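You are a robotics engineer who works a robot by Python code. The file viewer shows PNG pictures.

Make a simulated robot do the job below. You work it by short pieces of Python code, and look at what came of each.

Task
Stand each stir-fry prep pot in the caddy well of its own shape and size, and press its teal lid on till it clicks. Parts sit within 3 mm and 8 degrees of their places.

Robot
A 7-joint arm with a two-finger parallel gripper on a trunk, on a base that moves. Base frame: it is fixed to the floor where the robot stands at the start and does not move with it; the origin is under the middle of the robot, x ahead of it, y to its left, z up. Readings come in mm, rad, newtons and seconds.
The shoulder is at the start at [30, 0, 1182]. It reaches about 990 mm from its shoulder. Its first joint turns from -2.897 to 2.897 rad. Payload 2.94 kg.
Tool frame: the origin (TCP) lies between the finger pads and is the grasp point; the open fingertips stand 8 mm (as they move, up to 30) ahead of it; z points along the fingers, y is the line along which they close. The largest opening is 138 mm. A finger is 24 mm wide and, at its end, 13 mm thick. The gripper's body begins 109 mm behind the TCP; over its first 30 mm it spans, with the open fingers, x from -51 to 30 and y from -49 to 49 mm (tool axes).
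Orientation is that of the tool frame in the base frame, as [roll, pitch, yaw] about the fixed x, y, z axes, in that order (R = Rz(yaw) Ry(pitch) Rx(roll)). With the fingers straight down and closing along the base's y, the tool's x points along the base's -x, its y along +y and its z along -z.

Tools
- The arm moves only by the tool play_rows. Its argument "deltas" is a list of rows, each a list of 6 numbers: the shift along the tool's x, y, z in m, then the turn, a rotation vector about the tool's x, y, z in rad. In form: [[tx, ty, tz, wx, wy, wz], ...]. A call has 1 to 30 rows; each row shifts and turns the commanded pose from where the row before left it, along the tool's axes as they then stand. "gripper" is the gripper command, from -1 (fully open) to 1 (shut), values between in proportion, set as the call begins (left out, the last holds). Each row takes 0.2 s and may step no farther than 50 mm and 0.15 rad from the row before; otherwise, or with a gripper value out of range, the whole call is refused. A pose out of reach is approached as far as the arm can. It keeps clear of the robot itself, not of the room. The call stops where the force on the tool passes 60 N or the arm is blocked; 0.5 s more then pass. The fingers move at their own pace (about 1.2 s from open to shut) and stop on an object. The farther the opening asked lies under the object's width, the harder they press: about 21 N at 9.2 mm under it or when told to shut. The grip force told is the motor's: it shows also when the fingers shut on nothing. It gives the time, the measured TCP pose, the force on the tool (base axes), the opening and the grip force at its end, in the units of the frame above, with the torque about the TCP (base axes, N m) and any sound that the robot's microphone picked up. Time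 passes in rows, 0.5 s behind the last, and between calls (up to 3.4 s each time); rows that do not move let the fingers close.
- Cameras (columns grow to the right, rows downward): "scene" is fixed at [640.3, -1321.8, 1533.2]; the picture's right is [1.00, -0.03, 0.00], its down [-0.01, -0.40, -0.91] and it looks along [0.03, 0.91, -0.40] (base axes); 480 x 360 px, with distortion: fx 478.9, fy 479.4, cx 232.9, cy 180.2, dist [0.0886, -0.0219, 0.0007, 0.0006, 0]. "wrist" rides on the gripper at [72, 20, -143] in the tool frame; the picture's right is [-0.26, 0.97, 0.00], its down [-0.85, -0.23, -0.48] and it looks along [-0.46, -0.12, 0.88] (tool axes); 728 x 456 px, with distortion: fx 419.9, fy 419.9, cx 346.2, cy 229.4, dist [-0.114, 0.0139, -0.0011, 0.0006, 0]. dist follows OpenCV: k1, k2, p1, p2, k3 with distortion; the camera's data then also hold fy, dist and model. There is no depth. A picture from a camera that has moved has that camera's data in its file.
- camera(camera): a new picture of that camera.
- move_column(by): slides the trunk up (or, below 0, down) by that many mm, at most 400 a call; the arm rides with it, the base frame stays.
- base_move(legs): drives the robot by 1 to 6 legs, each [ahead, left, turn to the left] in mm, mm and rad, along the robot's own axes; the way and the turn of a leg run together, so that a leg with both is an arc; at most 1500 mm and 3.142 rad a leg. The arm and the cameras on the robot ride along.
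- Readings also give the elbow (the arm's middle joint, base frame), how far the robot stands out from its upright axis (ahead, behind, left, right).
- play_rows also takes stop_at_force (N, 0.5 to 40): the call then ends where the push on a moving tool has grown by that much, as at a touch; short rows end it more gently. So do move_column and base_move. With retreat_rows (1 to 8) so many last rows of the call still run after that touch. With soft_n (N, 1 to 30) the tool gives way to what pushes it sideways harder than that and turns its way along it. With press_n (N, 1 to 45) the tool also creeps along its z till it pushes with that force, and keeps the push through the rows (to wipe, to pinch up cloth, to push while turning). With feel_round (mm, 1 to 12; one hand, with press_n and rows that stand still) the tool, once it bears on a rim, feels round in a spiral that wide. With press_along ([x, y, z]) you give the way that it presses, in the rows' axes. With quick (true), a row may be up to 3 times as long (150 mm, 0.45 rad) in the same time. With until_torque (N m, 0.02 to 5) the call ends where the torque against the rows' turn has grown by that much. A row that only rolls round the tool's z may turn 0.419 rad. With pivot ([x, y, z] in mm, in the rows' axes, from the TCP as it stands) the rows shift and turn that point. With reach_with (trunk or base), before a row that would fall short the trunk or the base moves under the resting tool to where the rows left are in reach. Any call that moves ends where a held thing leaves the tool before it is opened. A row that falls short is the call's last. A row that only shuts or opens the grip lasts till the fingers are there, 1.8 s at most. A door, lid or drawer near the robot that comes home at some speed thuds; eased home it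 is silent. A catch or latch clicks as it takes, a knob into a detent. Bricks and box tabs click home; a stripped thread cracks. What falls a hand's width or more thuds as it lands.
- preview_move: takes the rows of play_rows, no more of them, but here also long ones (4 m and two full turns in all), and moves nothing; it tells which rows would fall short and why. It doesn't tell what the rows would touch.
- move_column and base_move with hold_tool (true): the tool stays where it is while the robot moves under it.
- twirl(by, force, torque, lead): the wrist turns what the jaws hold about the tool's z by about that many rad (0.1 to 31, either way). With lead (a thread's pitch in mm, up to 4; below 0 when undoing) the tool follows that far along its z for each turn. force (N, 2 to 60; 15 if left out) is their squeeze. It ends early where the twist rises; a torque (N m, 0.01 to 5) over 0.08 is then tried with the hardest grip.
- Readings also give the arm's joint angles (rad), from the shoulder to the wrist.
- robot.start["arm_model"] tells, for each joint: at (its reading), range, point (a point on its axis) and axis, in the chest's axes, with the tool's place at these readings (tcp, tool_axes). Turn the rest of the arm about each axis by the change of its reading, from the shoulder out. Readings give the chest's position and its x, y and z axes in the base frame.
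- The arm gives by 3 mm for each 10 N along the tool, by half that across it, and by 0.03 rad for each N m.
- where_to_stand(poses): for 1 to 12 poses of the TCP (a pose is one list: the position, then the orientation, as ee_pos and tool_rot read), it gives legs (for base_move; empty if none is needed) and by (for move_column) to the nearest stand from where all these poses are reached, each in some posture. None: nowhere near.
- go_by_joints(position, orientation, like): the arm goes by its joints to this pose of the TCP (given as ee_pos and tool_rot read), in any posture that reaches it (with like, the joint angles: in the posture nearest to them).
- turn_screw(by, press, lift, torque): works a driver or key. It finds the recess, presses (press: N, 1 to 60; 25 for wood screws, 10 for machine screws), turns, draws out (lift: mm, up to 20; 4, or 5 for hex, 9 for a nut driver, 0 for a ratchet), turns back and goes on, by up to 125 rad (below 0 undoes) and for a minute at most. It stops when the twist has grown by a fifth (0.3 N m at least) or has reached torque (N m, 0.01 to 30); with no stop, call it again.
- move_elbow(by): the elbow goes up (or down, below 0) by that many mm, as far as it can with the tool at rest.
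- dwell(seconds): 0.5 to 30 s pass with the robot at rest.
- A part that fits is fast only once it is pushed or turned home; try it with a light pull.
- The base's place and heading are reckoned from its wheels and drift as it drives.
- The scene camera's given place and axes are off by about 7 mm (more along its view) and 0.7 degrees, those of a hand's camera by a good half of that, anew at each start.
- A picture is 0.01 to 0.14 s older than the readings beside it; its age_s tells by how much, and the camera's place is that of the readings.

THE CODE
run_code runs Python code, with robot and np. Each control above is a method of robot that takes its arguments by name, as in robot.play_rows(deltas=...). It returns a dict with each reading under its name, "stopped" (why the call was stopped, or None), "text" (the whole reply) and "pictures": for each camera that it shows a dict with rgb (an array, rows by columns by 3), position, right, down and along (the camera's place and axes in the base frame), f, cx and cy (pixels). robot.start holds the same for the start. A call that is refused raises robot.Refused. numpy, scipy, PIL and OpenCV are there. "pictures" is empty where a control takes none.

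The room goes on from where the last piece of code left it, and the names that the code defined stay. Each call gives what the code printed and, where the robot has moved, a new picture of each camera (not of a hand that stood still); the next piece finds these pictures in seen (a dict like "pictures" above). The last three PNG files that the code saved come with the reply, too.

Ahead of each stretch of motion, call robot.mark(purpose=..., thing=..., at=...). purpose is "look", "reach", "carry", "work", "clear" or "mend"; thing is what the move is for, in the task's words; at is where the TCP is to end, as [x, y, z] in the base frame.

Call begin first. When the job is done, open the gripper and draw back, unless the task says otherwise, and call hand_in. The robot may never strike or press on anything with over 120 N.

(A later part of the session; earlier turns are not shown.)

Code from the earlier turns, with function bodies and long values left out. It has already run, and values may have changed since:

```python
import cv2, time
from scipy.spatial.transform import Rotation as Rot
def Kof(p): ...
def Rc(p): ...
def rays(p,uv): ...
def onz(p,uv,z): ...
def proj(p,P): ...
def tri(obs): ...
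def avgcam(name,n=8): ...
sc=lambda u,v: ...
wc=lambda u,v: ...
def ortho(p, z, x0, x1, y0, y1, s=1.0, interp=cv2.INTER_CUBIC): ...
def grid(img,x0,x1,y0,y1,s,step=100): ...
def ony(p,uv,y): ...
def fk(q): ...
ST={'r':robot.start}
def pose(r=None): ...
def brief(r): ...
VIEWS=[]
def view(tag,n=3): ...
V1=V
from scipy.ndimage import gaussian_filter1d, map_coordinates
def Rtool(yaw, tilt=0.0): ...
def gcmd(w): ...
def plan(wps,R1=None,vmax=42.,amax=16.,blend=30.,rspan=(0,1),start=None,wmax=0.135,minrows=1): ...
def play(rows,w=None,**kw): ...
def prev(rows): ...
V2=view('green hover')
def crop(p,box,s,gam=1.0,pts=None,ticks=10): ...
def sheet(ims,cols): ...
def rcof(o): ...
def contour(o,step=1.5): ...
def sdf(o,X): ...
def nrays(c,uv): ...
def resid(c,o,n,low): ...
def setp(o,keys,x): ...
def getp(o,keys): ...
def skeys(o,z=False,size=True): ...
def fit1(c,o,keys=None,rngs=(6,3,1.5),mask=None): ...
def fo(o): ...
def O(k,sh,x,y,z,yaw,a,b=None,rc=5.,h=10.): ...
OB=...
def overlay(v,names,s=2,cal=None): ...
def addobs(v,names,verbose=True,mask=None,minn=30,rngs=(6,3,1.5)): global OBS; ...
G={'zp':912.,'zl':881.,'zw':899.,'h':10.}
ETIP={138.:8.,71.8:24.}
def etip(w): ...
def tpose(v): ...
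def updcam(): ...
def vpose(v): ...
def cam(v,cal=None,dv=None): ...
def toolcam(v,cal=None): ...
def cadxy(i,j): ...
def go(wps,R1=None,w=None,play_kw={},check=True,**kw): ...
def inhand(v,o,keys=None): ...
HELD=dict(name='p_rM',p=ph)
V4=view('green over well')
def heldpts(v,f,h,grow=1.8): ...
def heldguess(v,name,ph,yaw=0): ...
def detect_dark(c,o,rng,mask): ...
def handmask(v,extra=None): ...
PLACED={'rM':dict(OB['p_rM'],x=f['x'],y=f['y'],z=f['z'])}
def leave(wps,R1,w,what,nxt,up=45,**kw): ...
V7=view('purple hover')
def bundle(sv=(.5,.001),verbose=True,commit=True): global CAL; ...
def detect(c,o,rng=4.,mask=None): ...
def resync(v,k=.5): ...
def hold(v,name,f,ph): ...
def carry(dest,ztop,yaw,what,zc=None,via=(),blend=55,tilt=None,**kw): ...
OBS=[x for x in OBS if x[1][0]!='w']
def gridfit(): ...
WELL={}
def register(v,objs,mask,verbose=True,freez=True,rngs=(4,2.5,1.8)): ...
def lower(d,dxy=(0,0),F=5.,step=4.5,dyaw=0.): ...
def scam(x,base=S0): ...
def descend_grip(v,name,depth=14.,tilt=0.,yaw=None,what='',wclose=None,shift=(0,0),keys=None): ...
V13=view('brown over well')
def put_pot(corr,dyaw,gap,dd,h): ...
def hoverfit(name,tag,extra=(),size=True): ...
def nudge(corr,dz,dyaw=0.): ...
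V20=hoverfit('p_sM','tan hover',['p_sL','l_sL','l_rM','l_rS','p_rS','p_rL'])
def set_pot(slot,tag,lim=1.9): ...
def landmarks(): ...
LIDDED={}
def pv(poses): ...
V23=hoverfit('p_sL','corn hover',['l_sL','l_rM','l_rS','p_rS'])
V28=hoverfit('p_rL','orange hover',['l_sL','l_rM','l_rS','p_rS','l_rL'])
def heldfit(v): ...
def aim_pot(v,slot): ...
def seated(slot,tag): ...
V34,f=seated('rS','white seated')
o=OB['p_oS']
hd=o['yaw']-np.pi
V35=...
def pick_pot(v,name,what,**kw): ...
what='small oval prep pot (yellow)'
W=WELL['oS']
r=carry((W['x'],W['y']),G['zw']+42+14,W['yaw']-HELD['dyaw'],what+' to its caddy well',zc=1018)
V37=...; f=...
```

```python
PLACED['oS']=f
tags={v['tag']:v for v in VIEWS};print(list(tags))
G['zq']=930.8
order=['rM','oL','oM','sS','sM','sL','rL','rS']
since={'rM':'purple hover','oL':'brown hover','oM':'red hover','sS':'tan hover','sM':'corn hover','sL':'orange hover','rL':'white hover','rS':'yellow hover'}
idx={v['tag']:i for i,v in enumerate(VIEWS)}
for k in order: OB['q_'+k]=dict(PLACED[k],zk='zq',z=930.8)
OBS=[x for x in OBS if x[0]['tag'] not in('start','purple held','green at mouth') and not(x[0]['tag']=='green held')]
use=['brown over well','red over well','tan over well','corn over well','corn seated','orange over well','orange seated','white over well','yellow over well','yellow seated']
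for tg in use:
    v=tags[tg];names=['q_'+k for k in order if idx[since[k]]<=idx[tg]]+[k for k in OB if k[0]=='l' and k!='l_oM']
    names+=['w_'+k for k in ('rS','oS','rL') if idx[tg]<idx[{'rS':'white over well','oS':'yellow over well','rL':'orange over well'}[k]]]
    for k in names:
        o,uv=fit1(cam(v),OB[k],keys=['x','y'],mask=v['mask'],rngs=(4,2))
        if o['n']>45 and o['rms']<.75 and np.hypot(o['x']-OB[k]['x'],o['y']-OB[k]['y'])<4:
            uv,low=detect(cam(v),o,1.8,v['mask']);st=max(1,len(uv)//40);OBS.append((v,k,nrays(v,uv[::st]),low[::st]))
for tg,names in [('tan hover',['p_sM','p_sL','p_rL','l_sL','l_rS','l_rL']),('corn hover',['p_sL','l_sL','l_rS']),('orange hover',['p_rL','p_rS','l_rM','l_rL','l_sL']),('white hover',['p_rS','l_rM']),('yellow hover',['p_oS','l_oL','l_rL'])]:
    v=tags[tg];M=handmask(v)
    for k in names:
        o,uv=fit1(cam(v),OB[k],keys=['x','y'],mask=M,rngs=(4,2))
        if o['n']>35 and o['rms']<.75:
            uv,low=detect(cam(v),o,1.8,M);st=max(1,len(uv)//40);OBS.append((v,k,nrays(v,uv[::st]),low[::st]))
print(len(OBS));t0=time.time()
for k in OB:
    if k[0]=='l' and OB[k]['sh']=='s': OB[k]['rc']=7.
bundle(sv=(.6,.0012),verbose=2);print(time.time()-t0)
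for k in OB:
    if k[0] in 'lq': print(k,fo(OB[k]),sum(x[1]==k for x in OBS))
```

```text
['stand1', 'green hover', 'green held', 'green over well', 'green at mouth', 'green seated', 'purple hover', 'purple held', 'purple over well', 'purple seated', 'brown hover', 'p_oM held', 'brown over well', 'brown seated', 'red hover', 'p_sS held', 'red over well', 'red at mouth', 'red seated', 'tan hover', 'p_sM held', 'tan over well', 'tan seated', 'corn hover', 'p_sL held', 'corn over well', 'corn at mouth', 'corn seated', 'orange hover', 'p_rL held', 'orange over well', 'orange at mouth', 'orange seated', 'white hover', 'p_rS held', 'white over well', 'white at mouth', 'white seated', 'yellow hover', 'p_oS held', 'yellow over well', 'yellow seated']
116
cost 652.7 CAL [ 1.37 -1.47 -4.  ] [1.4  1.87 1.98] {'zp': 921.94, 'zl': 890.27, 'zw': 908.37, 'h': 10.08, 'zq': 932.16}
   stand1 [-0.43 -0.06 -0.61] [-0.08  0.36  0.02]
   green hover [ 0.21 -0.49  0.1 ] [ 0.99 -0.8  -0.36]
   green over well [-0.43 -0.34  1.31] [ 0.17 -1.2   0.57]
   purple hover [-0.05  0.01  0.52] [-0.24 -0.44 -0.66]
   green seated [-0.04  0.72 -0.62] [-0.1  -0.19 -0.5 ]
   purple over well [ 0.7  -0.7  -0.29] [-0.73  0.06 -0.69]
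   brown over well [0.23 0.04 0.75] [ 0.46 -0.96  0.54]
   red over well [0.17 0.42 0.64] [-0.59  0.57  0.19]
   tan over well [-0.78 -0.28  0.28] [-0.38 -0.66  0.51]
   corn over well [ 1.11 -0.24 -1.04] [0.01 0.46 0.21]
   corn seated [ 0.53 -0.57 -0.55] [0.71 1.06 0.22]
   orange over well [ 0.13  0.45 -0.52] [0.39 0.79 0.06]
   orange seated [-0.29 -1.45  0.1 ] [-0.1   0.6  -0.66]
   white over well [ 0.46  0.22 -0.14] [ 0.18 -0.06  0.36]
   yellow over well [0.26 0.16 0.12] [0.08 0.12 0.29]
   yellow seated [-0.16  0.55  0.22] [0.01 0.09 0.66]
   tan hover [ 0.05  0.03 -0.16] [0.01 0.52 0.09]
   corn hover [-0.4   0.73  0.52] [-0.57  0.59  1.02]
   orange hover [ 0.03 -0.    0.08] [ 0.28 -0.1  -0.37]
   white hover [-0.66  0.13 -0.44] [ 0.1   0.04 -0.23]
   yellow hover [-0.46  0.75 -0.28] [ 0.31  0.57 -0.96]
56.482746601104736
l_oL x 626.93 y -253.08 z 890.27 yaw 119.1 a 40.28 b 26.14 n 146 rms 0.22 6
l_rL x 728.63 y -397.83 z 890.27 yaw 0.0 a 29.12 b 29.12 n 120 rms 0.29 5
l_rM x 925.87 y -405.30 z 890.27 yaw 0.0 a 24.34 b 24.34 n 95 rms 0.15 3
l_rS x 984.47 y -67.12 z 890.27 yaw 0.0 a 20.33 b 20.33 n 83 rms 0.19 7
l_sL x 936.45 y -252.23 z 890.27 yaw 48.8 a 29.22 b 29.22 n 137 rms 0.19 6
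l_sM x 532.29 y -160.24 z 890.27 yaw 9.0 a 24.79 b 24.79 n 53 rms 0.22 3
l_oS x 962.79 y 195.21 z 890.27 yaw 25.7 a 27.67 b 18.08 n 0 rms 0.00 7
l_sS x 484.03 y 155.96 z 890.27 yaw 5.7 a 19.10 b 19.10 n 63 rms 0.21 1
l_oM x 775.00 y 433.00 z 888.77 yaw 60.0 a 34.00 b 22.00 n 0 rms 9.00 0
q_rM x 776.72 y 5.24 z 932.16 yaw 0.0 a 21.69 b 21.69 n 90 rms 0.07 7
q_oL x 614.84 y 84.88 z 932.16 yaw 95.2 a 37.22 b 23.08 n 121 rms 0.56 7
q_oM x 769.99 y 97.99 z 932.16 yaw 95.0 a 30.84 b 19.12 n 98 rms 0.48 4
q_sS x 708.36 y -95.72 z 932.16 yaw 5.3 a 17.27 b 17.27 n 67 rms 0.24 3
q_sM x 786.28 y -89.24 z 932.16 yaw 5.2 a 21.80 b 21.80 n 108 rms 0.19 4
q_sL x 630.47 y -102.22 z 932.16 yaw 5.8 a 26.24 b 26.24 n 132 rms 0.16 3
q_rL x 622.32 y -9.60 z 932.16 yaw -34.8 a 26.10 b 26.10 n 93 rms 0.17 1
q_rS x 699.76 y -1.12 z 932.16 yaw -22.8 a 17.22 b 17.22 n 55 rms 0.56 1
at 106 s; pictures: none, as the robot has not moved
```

```python
print(ETIP)
for k in order: PLACED[k]=dict(OB['q_'+k])
ZQ=G['zq'];ZT=G['zl']-G['h']
c,d=register(V37,{'p_'+k:PLACED[k] for k in order},V37['mask'])
PLACED['oS']=fit1(c,dict(PLACED['oS'],z=ZQ),keys=['x','y','yaw'],rngs=(3,1.5))[0];print(fo(PLACED['oS']))
ims=[]
for tg in ('yellow hover','red hover','tan hover','corn hover'):
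    v=tags[tg];w=v['open'];e=etip(w)+(ETIP[71.8]-etip(71.8));tc=toolcam(v)
    uv=proj(tc,[(11.8,-w/2,e),(-11.8,-w/2,e),(11.8,w/2,e),(-11.8,w/2,e)]);print(tg,w,e)
    for j in (0,2):
        u0,v0=uv[j].round().astype(int);ims.append(crop(v,(u0-20,v0-12,u0+25,v0+58),7,.6,pts=[(uv,'red')]))
sheet(ims,4).save('a.png')
```

```text
{138.0: np.float64(7.466921237776634), 71.8: np.float64(26.930838541889795)}
reg [-0.2  0.5  0.2] 0.9 {'p_rM': (51, -0.07, 0.13), 'p_oL': (100, 0.07, 0.54), 'p_oM': (110, 0.07, 0.54), 'p_rL': (11, -0.22, 0.14), 'p_rS': (72, -0.01, 0.13)}
x 690.38 y 91.48 z 932.16 yaw 95.2 a 24.61 b 15.21 n 70 rms 0.45
yellow hover 53.4 28.927440428289312
red hover 59.7 28.375994494176336
tan hover 64.0 27.92146080807765
corn hover 74.0 26.611770643496367
at 106 s; pictures: a.png
```

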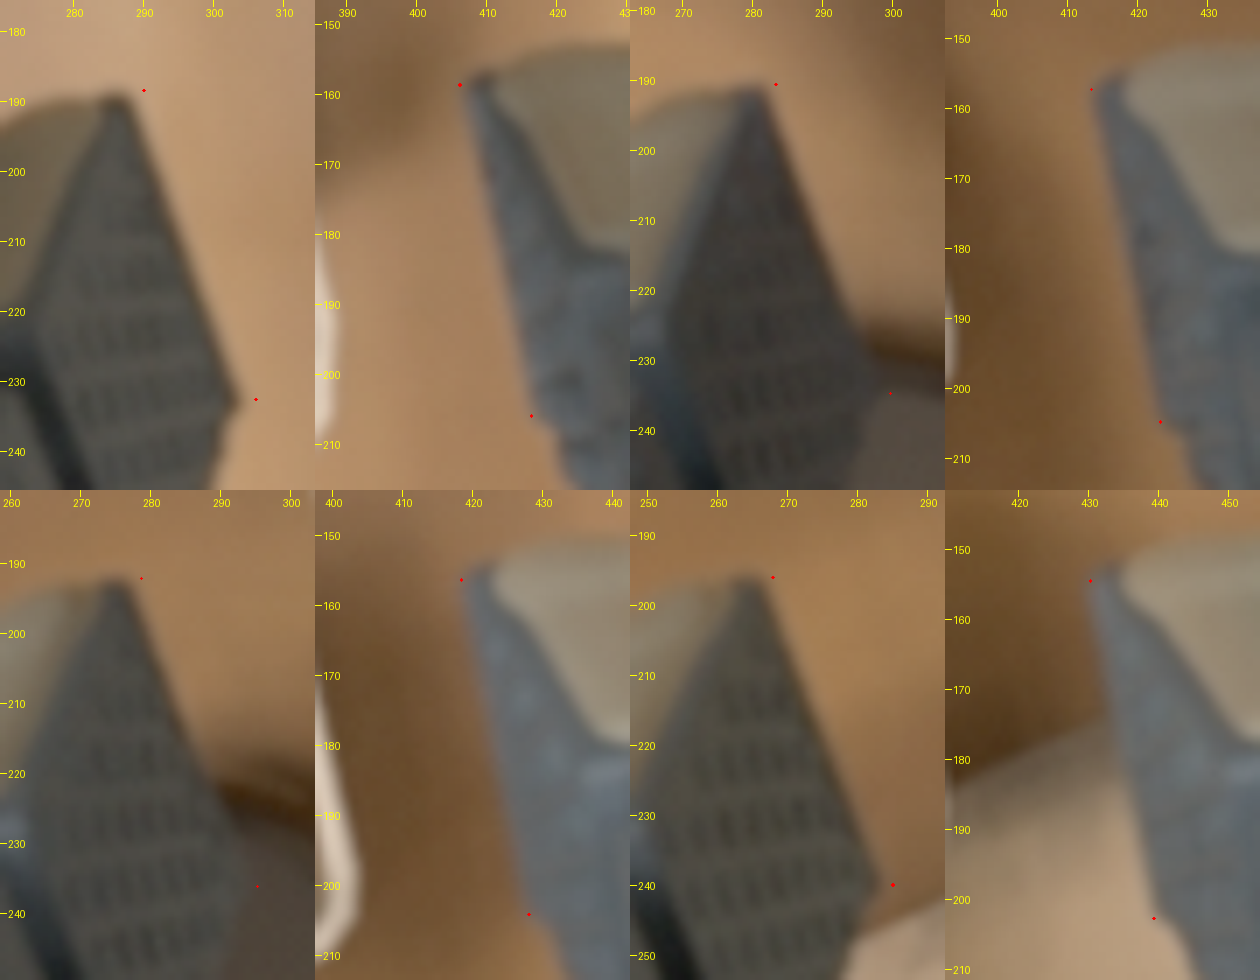

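```python
resync(V37)
o=OB['l_oL'];hd=o['yaw']-np.pi
r=leave([(o['x'],o['y'],992),(o['x'],o['y'],938)],Rtool(hd),67,'small oval prep pot (yellow)','large oval teal lid',blend=40)
if r is not None: V38=hoverfit('l_oL','lid oL hover',['l_rL'])
```

```text
opened 66.8 [690.2, 91.6, 945.5] [-0.5, 0.3, -0.8] []
t 109.7 pos [626.9, -251.7, 937.6] rot [-3.139, -0.003, 2.074] F [-0.7, 0.7, 0.3] M [-0.02, 0.02, 0.0] open 66.8 ff 0.1 q [-0.024, 0.438, -0.693, 2.33, 0.553, 0.538, -0.04] STOP None
   >> joints allow a turn about the tool's z of: [3.665, -4.538]
   err [-0.03  1.38 -0.4 ] [ 1.37  3.72 -4.58] 13 rows
l_oL x 627.52 y -253.85 z 890.27 yaw 119.6 a 39.75 b 26.42 n 142 rms 0.46
at 110 s; pictures: scene, wrist, a.png
```

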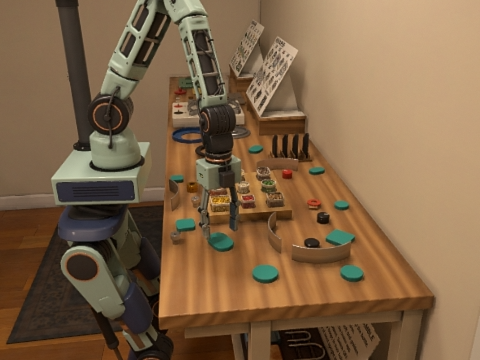

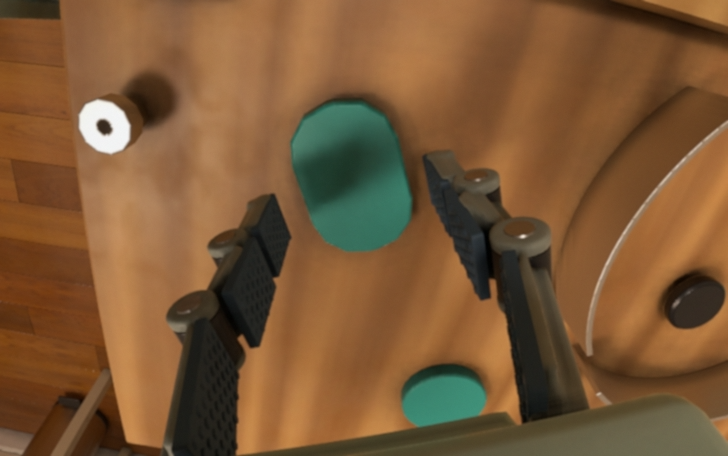

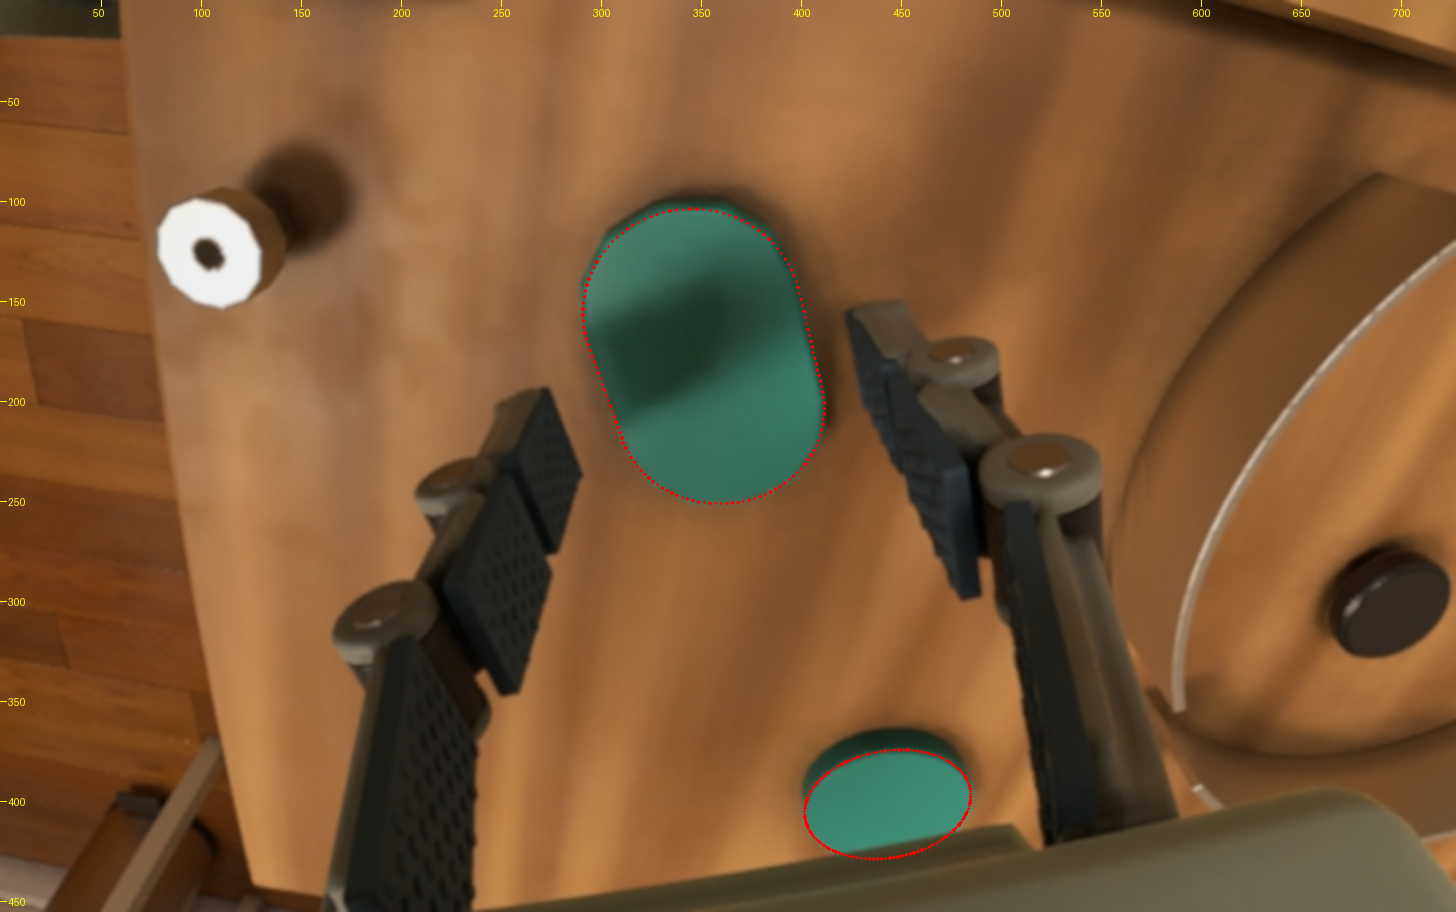

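```python
what='large oval teal lid'
o=descend_grip(V38,'l_oL',depth=7.8,what=what)
V39=view('lid oL held');M=handmask(V39)
def lidhand(v,o,keys=None,rngs=(4,2.5,1.5)):
    c=cam(v);f,uv=fit1(c,dict(o,ow=-5),keys=keys or skeys(o,size=False),rngs=rngs)
    return f,c['tR'].T@(np.array([f['x'],f['y'],f['z']])-c['tp']),uv
f,ph,uv=lidhand(V39,o);print(fo(f),ph,'free z',lidhand(V39,o,keys=['x','y','yaw','z'])[1])
P,_=contour(f,3)
crop(V39,(250,100,460,310),5,.7,pts=[(uv,'red'),(proj(cam(V39),np.c_[P,np.full(len(P),f['z'])]),'yellow')]).save('a.png')
```

```text
l_oL x 627.52 y -253.85 z 890.27 yaw 119.6 a 39.75 b 26.42 n 142 rms 0.46
t 110.7 pos [626.5, -252.7, 911.6] rot [3.14, 0.0, 2.087] F [0.5, 0.0, -1.2] M [0.01, -0.01, -0.01] open 66.8 ff 0.1 q [0.066, 0.499, -0.595, 2.335, 0.642, 0.466, -0.14] STOP None
   >> joints allow a turn about the tool's z of: [3.665, -4.538]
   err [-1.02  1.15 -0.01] [ 0.79 -1.39 -0.09] 3 rows
t 111.2 pos [625.8, -252.0, 911.9] rot [3.14, -0.002, 2.087] F [0.2, -0.4, 1.7] M [0.02, 0.04, 0.02] open 53.3 ff 20.9 q [0.063, 0.497, -0.599, 2.335, 0.639, 0.469, -0.134] STOP None
   >> mean force: [0.24, 0.26, 0.36]
   >> joints allow a turn about the tool's z of: [3.665, -4.538]
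x 626.19 y -254.04 z 890.27 yaw 120.4 a 39.75 b 26.42 n 121 rms 0.98 [-0.73 -0.41 22.1 ] free z [-1.02 -0.48 22.72]
at 111 s; pictures: scene, wrist, a.png
```

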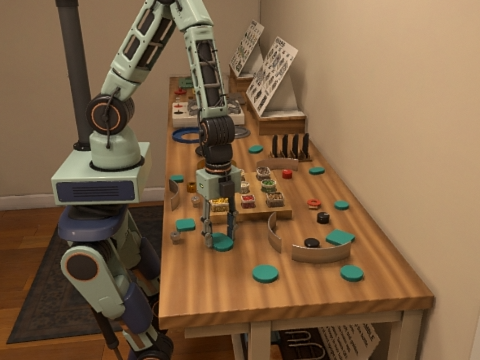

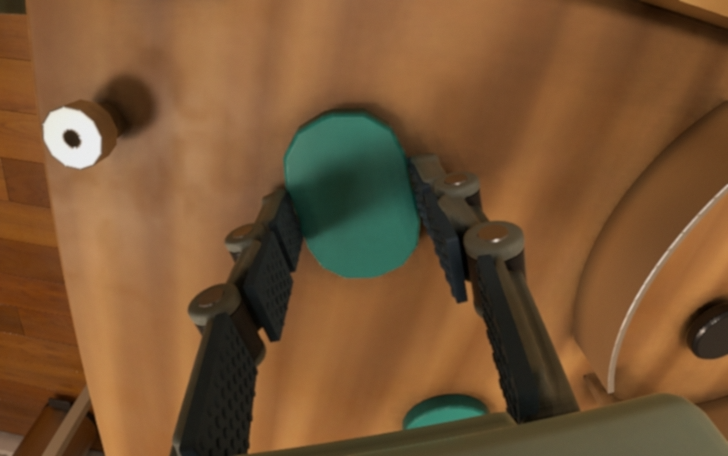

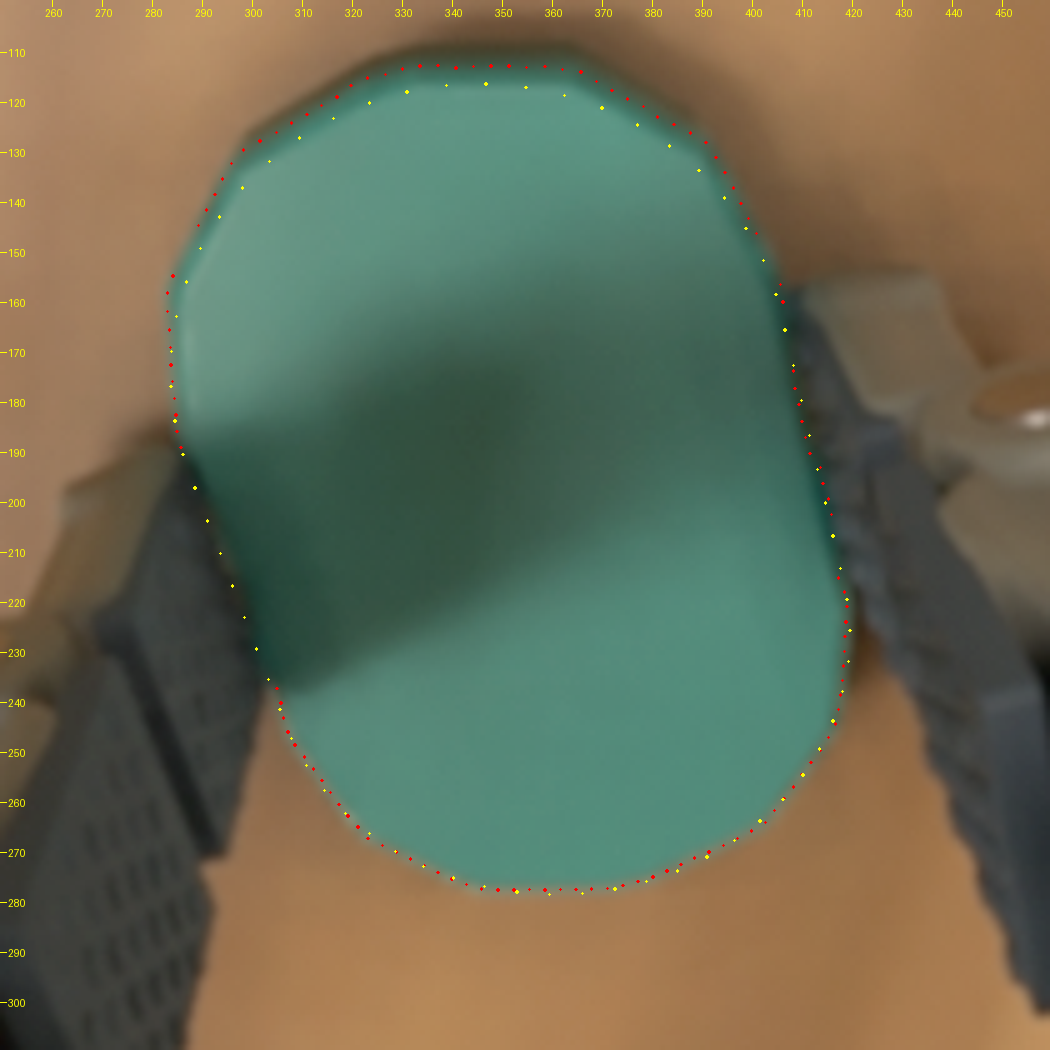

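```python
_detect=detect
def detect(c,o,rng=4.,mask=None):
    if o['k']!='lid': return _detect(c,o,rng,mask)
    P,N=contour(o);img=c['rgb'].astype(float);H,W=img.shape[:2];C=c['position']
    fac=(N*(C[:2]-P)).sum(1)/(C[2]-o['z']);low=np.where(fac>0,1.,0.08);dz=low*o['h']
    dist=np.linalg.norm(C-[o['x'],o['y'],o['z']]);px=dist/c['f'];ds=px/4;m=3.5*px;t=np.arange(-rng-m,rng+m,ds)
    Q=P[:,None]+N[:,None]*t[None,:,None];X=np.c_[Q.reshape(-1,2),np.repeat(o['z']-dz,len(t))]
    if (((X-C)@Rc(c))[:,2]<0.5*dist).any(): return np.zeros((0,2)),np.zeros(0)
    uv=proj(c,X).reshape(len(P),len(t),2)
    ok=(uv[...,0].min(1)>1)&(uv[...,0].max(1)<W-2)&(uv[...,1].min(1)>1)&(uv[...,1].max(1)<H-2)
    pr=np.stack([map_coordinates(img[...,k],[uv[...,1],uv[...,0]],order=1,mode='nearest') for k in range(3)],-1)
    # the red channel is low all over the lid, lit or not
    sR=gaussian_filter1d(pr[...,0],2.5,axis=1,order=1)*4;sC=-gaussian_filter1d(pr[...,1]-pr[...,0],3,axis=1,order=1)*4
    k=14;out=[];dd=[]
    for i in np.where(ok)[0]:
        s=sR[i] if fac[i]>0 else sC[i];j=k+np.argmax(s[k:-k])
        if j<=k or j>=len(t)-k-1: continue
        a,b,e=s[j-1:j+2];jj=j+.5*(a-e)/(a-2*b+e-1e-9);ins=pr[i,j-12];ou=pr[i,j+12]
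        g=b>4 and ins[1]-ins[0]>(0 if fac[i]>0 else 8) and ou[0]-ou[2]>o.get('ow',18) and ou[0]>ou[1]
        u=[np.interp(jj,np.arange(len(t)),uv[i,:,0]),np.interp(jj,np.arange(len(t)),uv[i,:,1])]
        if g and (mask is None or not mask[int(u[1]),int(u[0])]): out.append(u);dd.append(low[i])
    return np.array(out).reshape(-1,2),np.array(dd,float)
def lidhand(v,o,keys=None,rngs=(4,2.5,1.8)):
    c=cam(v);f,uv=fit1(c,dict(o,ow=8),keys=keys or skeys(o,size=False),rngs=rngs,mask=handmask(v))
    return f,c['tR'].T@(np.array([f['x'],f['y'],f['z']])-c['tp']),uv
for v in (V1,V2,V35,V38,V39):
    f,ph,uv=lidhand(v,OB['l_oL'],keys=['x','y','yaw','a','b']);print(v['tag'],fo(f),ph)
for k,vs in (('l_sL',(V1,V20,V23)),('l_rS',(V7,V20,V23)),('l_rL',(V1,V2,V35)),('l_oS',(V4,V7,V13)),('l_rM',(V1,V28))):
    for v in vs: print(k,v['tag'],fo(lidhand(v,OB[k],keys=skeys(OB[k]))[0]))
f,ph,uv=lidhand(V39,OB['l_oL'],keys=['x','y','yaw','a','b'])
P,_=contour(f,3)
crop(V39,(250,100,460,310),5,.7,pts=[(uv,'red'),(proj(cam(V39),np.c_[P,np.full(len(P),f['z'])]),'yellow')]).save('a.png')
```

```text
stand1 x 627.39 y -252.95 z 890.27 yaw 119.2 a 40.71 b 26.64 n 144 rms 0.20 [-31.21  11.31 262.05]
green hover x 626.45 y -252.60 z 890.27 yaw 119.1 a 40.70 b 26.67 n 109 rms 0.25 [-54.19 196.05  80.  ]
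yellow hover x 627.18 y -253.63 z 890.27 yaw 119.6 a 40.81 b 26.58 n 109 rms 0.48 [32.39 93.17 81.38]
lid oL hover x 627.25 y -253.41 z 890.27 yaw 119.2 a 40.76 b 26.51 n 142 rms 0.43 [-0.62 -0.52 48.04]
lid oL held x 625.96 y -253.47 z 890.27 yaw 119.6 a 40.75 b 26.46 n 102 rms 0.81 [-0.12 -0.32 22.1 ]
l_sL stand1 x 937.96 y -252.03 z 890.27 yaw 48.7 a 29.60 b 29.60 n 148 rms 0.24
l_sL tan hover x 936.66 y -252.24 z 890.27 yaw 48.9 a 29.74 b 29.74 n 148 rms 0.52
l_sL corn hover x 936.79 y -252.43 z 890.27 yaw 48.4 a 29.63 b 29.63 n 129 rms 0.47
l_rS purple hover x 984.41 y -66.86 z 890.27 yaw 0.0 a 20.66 b 20.66 n 84 rms 0.22
l_rS tan hover x 984.94 y -66.97 z 890.27 yaw 0.0 a 20.83 b 20.83 n 80 rms 0.42
l_rS corn hover x 984.93 y -67.96 z 890.27 yaw 0.0 a 20.63 b 20.63 n 67 rms 0.15
l_rL stand1 x 729.45 y -398.13 z 890.27 yaw 0.0 a 29.50 b 29.50 n 120 rms 0.11
l_rL green hover x 728.27 y -397.11 z 890.27 yaw 0.0 a 29.77 b 29.77 n 63 rms 0.18
l_rL yellow hover x 729.82 y -398.86 z 890.27 yaw 0.0 a 29.79 b 29.79 n 124 rms 0.34
l_oS green over well x 961.82 y 194.44 z 890.27 yaw 25.8 a 28.19 b 18.27 n 102 rms 0.24
l_oS purple hover x 962.74 y 194.91 z 890.27 yaw 25.7 a 28.00 b 18.64 n 90 rms 0.20
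l_oS brown over well x 961.91 y 194.30 z 890.27 yaw 25.9 a 28.15 b 18.42 n 100 rms 0.33
l_rM stand1 x 926.90 y -405.36 z 890.27 yaw 0.0 a 24.94 b 24.94 n 104 rms 0.12
l_rM orange hover x 925.44 y -404.99 z 890.27 yaw 0.0 a 25.14 b 25.14 n 101 rms 0.18
at 111 s; pictures: a.png
```

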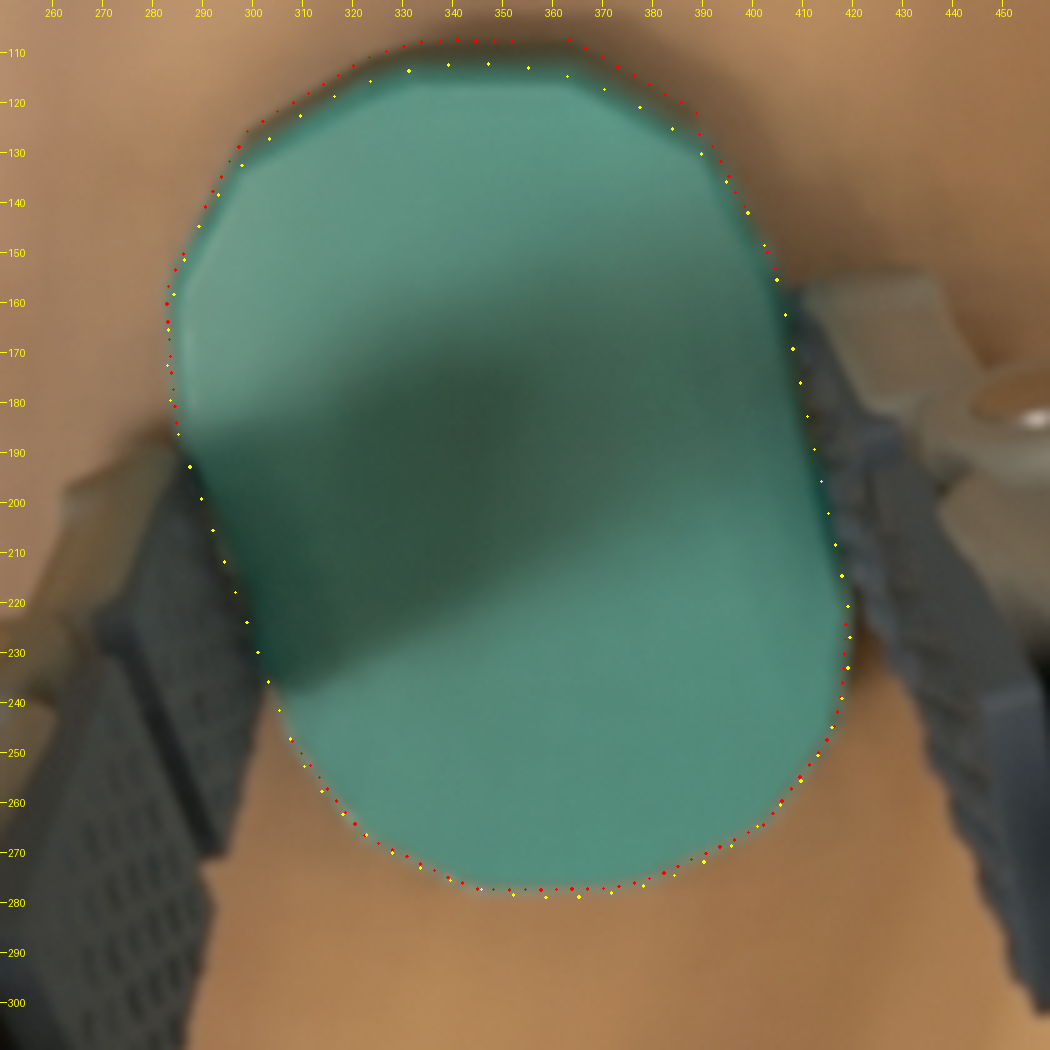

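```python
for k,(a_,b_) in dict(oL=(40.75,26.6),sL=(29.65,29.65),rS=(20.7,20.7),rL=(29.65,29.65),oS=(28.1,18.5),rM=(25.1,25.1),sM=(25.2,25.2),sS=(20.7,20.7),oM=(34.4,22.6)).items(): OB['l_'+k].update(a=a_,b=b_,z=G['zl'],h=G['h'])
f,ph,uv=lidhand(V39,OB['l_oL']);print(fo(f),ph)
hold(V39,'l_oL',f,ph)
def aim_lid(v,slot,save='b.png'):
    g=heldguess(v,HELD['name'],HELD['p'],ST['yaw']+HELD['dyaw'])
    f,ph,uv=lidhand(v,g,rngs=(2.5,1.8))
    v['mask']=M=handmask(v,heldpts(v,g,10,1.0))
    L=landmarks();T=L.pop('p_'+slot)
    c,d=register(v,L,M)
    X=c['tp']+c['tR']@HELD['p'];X2=c['tp']+c['tR']@ph
    t,uv3=fit1(c,T,keys=['x','y'],mask=M,rngs=(2.5,1.5))
    per={'r':1e9,'s':np.pi/2,'o':np.pi}[slot[0]]
    h=-c['tR'][:,0];hy=np.arctan2(h[1],h[0])
    dyaw=0 if slot[0]=='r' else (T['yaw']-(f['yaw']+d[3])+per/2)%per-per/2
    print('lid now in hand',ph,'was',HELD['p'],'n',f['n'],'rms',round(f['rms'],2),'| own rim seen n',t['n'],'off map',round(t['x']-T['x'],2),round(t['y']-T['y'],2))
    Xm=(X+X2)/2 if f['n']>30 and np.linalg.norm(X-X2)<1.2 else X
    corr=np.array([T['x'],T['y']])-Xm[:2];gap=X[2]-G['h']-ZQ
    up=c['tR']@Rtool(ST['yaw'],ST['tilt']).T
    print('corr',corr,'dyaw deg',round(np.degrees(dyaw),2),'gap',round(gap,1),'hand off level mrad',Rot.from_matrix(up).as_rotvec()*1000)
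    P,_=contour(T);crop(v,(255,80,455,310),4,.75,pts=[(proj(c,np.c_[P,np.full(len(P),T['z'])]),'cyan'),(uv,'red'),(uv3,'blue')]).save(save)
    return corr,dyaw,gap,c
T=PLACED['oL']
r=carry((T['x'],T['y']),ZQ+10+10,T['yaw']-np.pi-(HELD['dyaw']+np.pi/2)%np.pi+np.pi/2,'large oval teal lid to its pot',zc=990,blend=45)
print(np.degrees(ST['yaw']))
V40=view('lid oL over pot');a=aim_lid(V40,'oL')
```

```text
x 625.98 y -253.44 z 890.27 yaw 119.6 a 40.75 b 26.60 n 101 rms 0.85 [-0.1  -0.29 22.1 ]
t 114.0 pos [614.9, 86.4, 973.7] rot [3.137, 0.001, 1.662] F [-0.5, -0.5, -0.4] M [0.03, 0.03, -0.01] open 53.3 ff 21.1 q [-1.127, 0.227, -0.668, 2.426, 0.265, 0.55, 1.721] STOP None
   >> joints allow a turn about the tool's z of: [2.094, -5.061]
   err [-0.23  1.39 -0.56] [-0.58 -4.66  0.96] 12 rows
-84.82907195747926
reg [ 0.19 -0.16 -0.86] 1.8 {'p_rM': (88, 0.03, 0.21), 'p_oM': (110, 0.15, 0.49), 'p_sM': (78, 0.05, 0.32), 'p_sL': (60, 0.18, 0.25), 'p_rL': (108, -0.02, 0.18), 'p_rS': (23, -0.03, 0.1), 'p_oS': (84, -0.04, 0.35)}
lid now in hand [-0.59 -0.55 22.1 ] was [-0.1  -0.29 22.1 ] n 101 rms 0.86 | own rim seen n 0 off map 0.0 0.0
corr [0.6  0.15] dyaw deg -1.28 gap 8.8 hand off level mrad [-1.13 -4.54  2.73]
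at 114 s; pictures: scene, wrist, b.png
```

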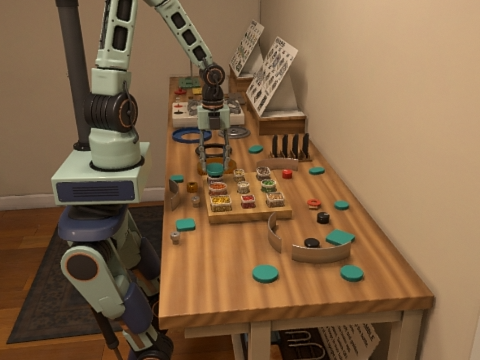

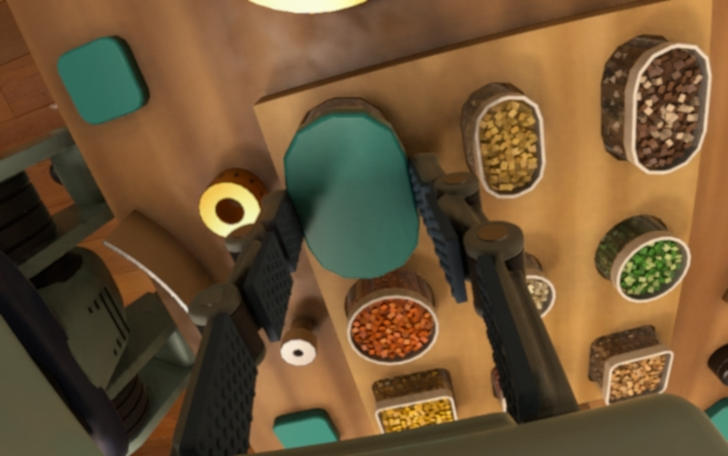

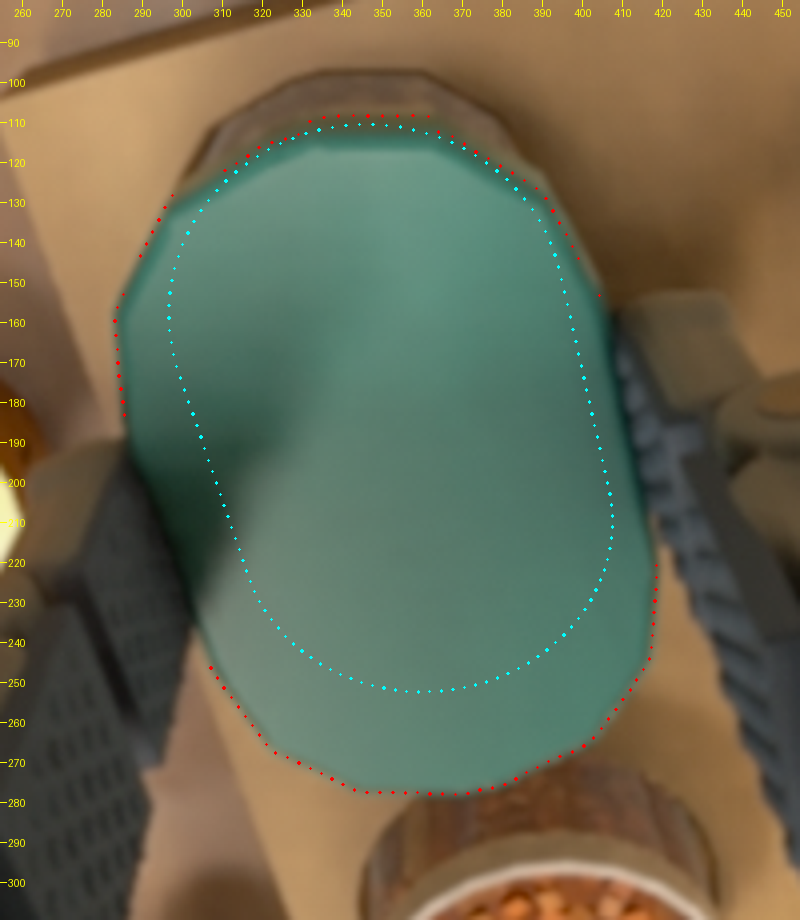

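```python
r=lower(21,tuple(a[0]),F=6,step=3)
print('lid top',pose()[0][2]-HELD['p'][2],'pot top',ZQ)
print(r['text'])
```

```text
t 115.9 pos [614.8, 86.1, 959.4] rot [3.137, 0.001, 1.662] F [0.4, 0.8, 2.0] M [0.01, 0.04, -0.01] open 53.3 ff 20.9 q [-1.084, 0.272, -0.628, 2.435, 0.328, 0.504, 1.662] STOP stopped in row 7: the force on the tool changed by as much as was asked; the commanded pose now lies on the row's line, as far along as the tool got
   >> joints allow a turn about the tool's z of: [2.094, -6.109]
   >> stopped in row 7: the force on the tool changed by as much as was asked; the commanded pose now lies on the row's line, as far along as the tool got
   went down 14.3
lid top 937.2964004513113 pot top 932.1600168970377
clock: 115.9
ee_pos: [614.8, 86.1, 959.4]
tool_rot: [3.137, 0.001, 1.662]
contact_force: [0.4, 0.8, 2.0]
moment: [0.01, 0.04, -0.01]
opening: 53.3
finger_force: 20.9
joint angles: [-1.084, 0.272, -0.628, 2.435, 0.328, 0.504, 1.662]
elbow: [420.9, 39.8, 1519.6]
joints allow a turn about the tool's z of: [2.094, -6.109]
trunk travel left (down, up): [-402.0, 52.0]
robot x, y, heading: [312.1, -58.6, -0.003]
stands out: [349.0, 283.0, 283.0, 283.0]
chest position: [316.4, -59.6, 1180.0]
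chest axes: [[1.0, -0.0018, 0.0], [0.0018, 1.0, 0.0], [0.0, 0.0, 1.0]]
stopped in row 7: the force on the tool changed by as much as was asked; the commanded pose now lies on the row's line, as far along as the tool got
at 116 s; pictures: scene, wrist
```

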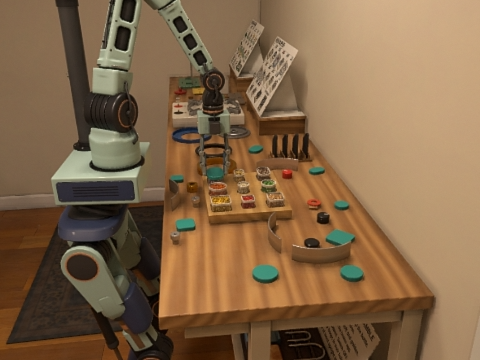

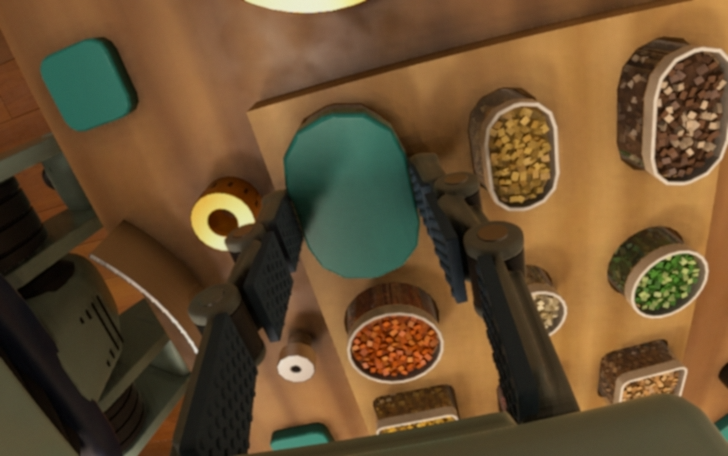

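```python
p=ST['cmd'][0]
robot.mark(purpose='work',thing='large oval teal lid: press on till it clicks',at=[float(p[0]),float(p[1]),float(p[2]-3)])
r=lower(13,F=25,step=1.6)
print('lid top',pose()[0][2]-HELD['p'][2],'pot top',ZQ)
V41=view('lid oL pressed')
g=heldguess(V41,HELD['name'],HELD['p'],ST['yaw']+HELD['dyaw']);print(lidhand(V41,g,keys=['x','y','z'])[1],lidhand(V40,heldguess(V40,HELD['name'],HELD['p'],ST['yaw']+HELD['dyaw']),keys=['x','y','z'])[1])
sheet([crop(V40,(255,80,455,310),4,.75),crop(V41,(255,80,455,310),4,.75)],2).save('b.png')
```

```text
t 118.1 pos [614.2, 85.5, 957.0] rot [3.137, 0.0, 1.662] F [-1.0, 0.3, 1.0] M [0.06, 0.01, -0.01] open 53.3 ff 20.2 q [-1.077, 0.278, -0.623, 2.436, 0.335, 0.499, 1.651] STOP stopped in row 9: the force on the tool changed by as much as was asked; the commanded pose now lies on the row's line, as far along as the tool got
   >> joints allow a turn about the tool's z of: [2.094, -6.109]
   >> heard: snap
   >> stopped in row 9: the force on the tool changed by as much as was asked; the commanded pose now lies on the row's line, as far along as the tool got
   went down 2.4
lid top 934.8964004513114 pot top 932.1600168970377
[-2.18 -0.64 23.97] [-1.21 -0.51 23.23]
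at 118 s; pictures: scene, wrist, b.png
```

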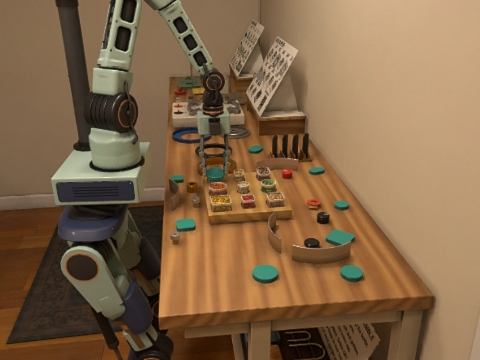

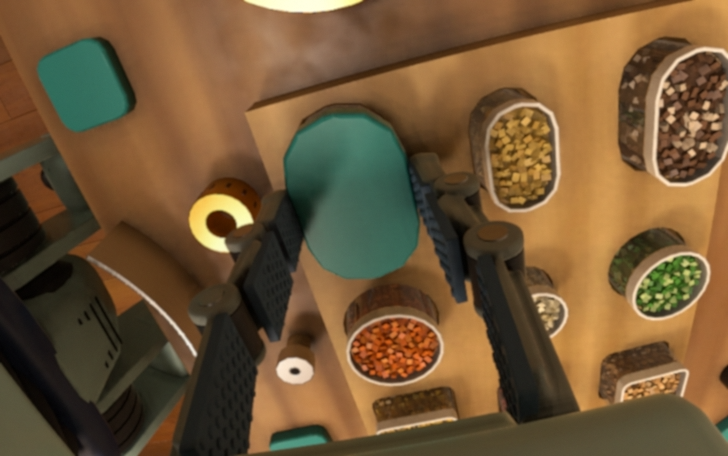

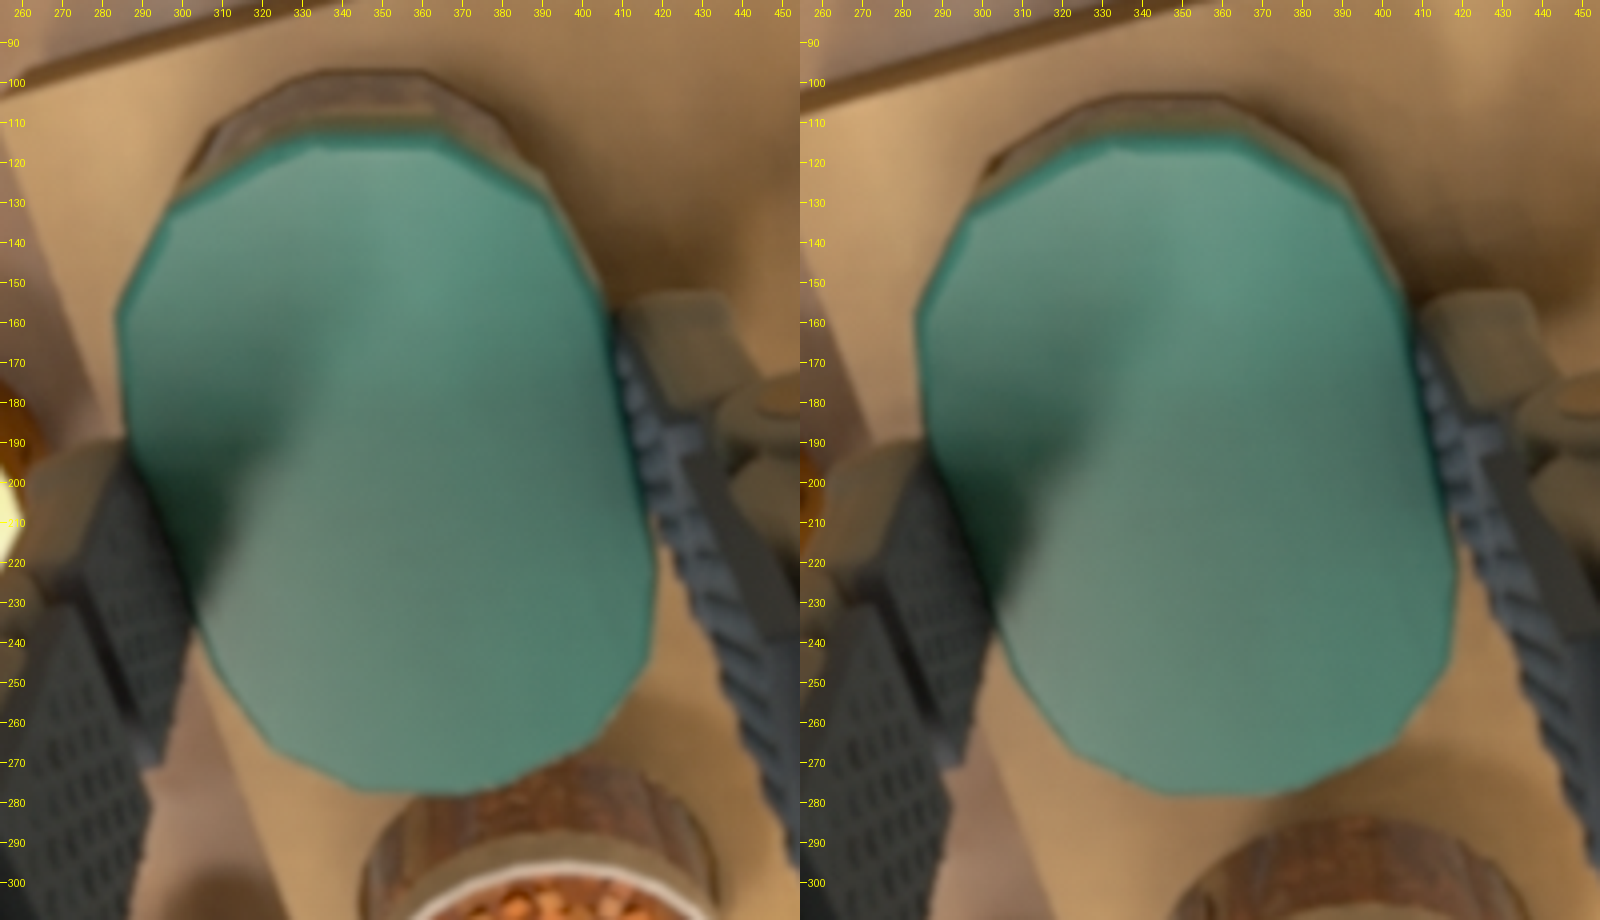

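```python
ZLID=ZQ+2.3
def note_lidded(slot,v):
    g=heldguess(v,HELD['name'],HELD['p'],ST['yaw']+HELD['dyaw']);M=handmask(v,heldpts(v,g,30,1.0))
    L=landmarks();L.pop('p_'+slot);c,d=register(v,L,M,verbose=False);X=c['tp']+c['tR']@HELD['p']
    T=PLACED[slot];LIDDED[slot]=dict(OB['l_'+slot],x=X[0],y=X[1],z=ZLID,yaw=T['yaw'],fresh=True)
    print('lid',slot,'top',X,'off pot',round(X[0]-T['x'],2),round(X[1]-T['y'],2));resync(v)
def landmarks():
    L={'p_'+k:PLACED[k] for k in PLACED if k not in LIDDED}
    L.update({'l_'+k:LIDDED[k] for k in LIDDED if not LIDDED[k].get('fresh')})
    return L
note_lidded('oL',V41)
o=OB['l_rL']
r=leave([(o['x'],o['y'],992),(o['x'],o['y'],938)],Rtool(np.radians(-70)),73,'large oval teal lid','large round teal lid',up=36,blend=40)
def lidhover(name,tag,extra=()):
    v=view(tag);M=handmask(v)
    o=fit1(cam(v),OB[name],keys=skeys(OB[name],size=False),mask=M,rngs=(8,4,2))[0]
    fs=fit1(cam(v),o,keys=skeys(o),mask=M,rngs=(2.5,1.8))[0];OB[name]=o;print(name,fo(o),'| free size',fo(fs))
    overlay(v,[name,*extra],s=1).save('a.png');return v
if r is not None: V42=lidhover('l_rL','lid rL hover')
```

```text
lid oL top [614.72  84.54 934.48] off pot -0.13 -0.34
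opened 73.0 [614.2, 85.5, 957.2] [-0.4, -1.0, -0.7] []
t 122.5 pos [727.0, -396.7, 937.2] rot [3.141, 0.003, 1.917] F [0.1, -0.2, 0.0] M [-0.02, 0.0, 0.01] open 73.0 ff 0.0 q [0.276, 0.754, -0.606, 1.737, 0.557, 0.829, 0.082] STOP None
   >> joints allow a turn about the tool's z of: [3.316, -4.189]
   err [-1.63  1.13 -0.8 ] [-2.62 -1.58 -2.86] 16 rows
l_rL x 727.56 y -398.43 z 890.27 yaw 0.0 a 29.65 b 29.65 n 121 rms 0.30 | free size x 727.54 y -398.47 z 890.27 yaw 0.0 a 29.57 b 29.57 n 115 rms 0.27
at 122 s; pictures: scene, wrist, a.png
```

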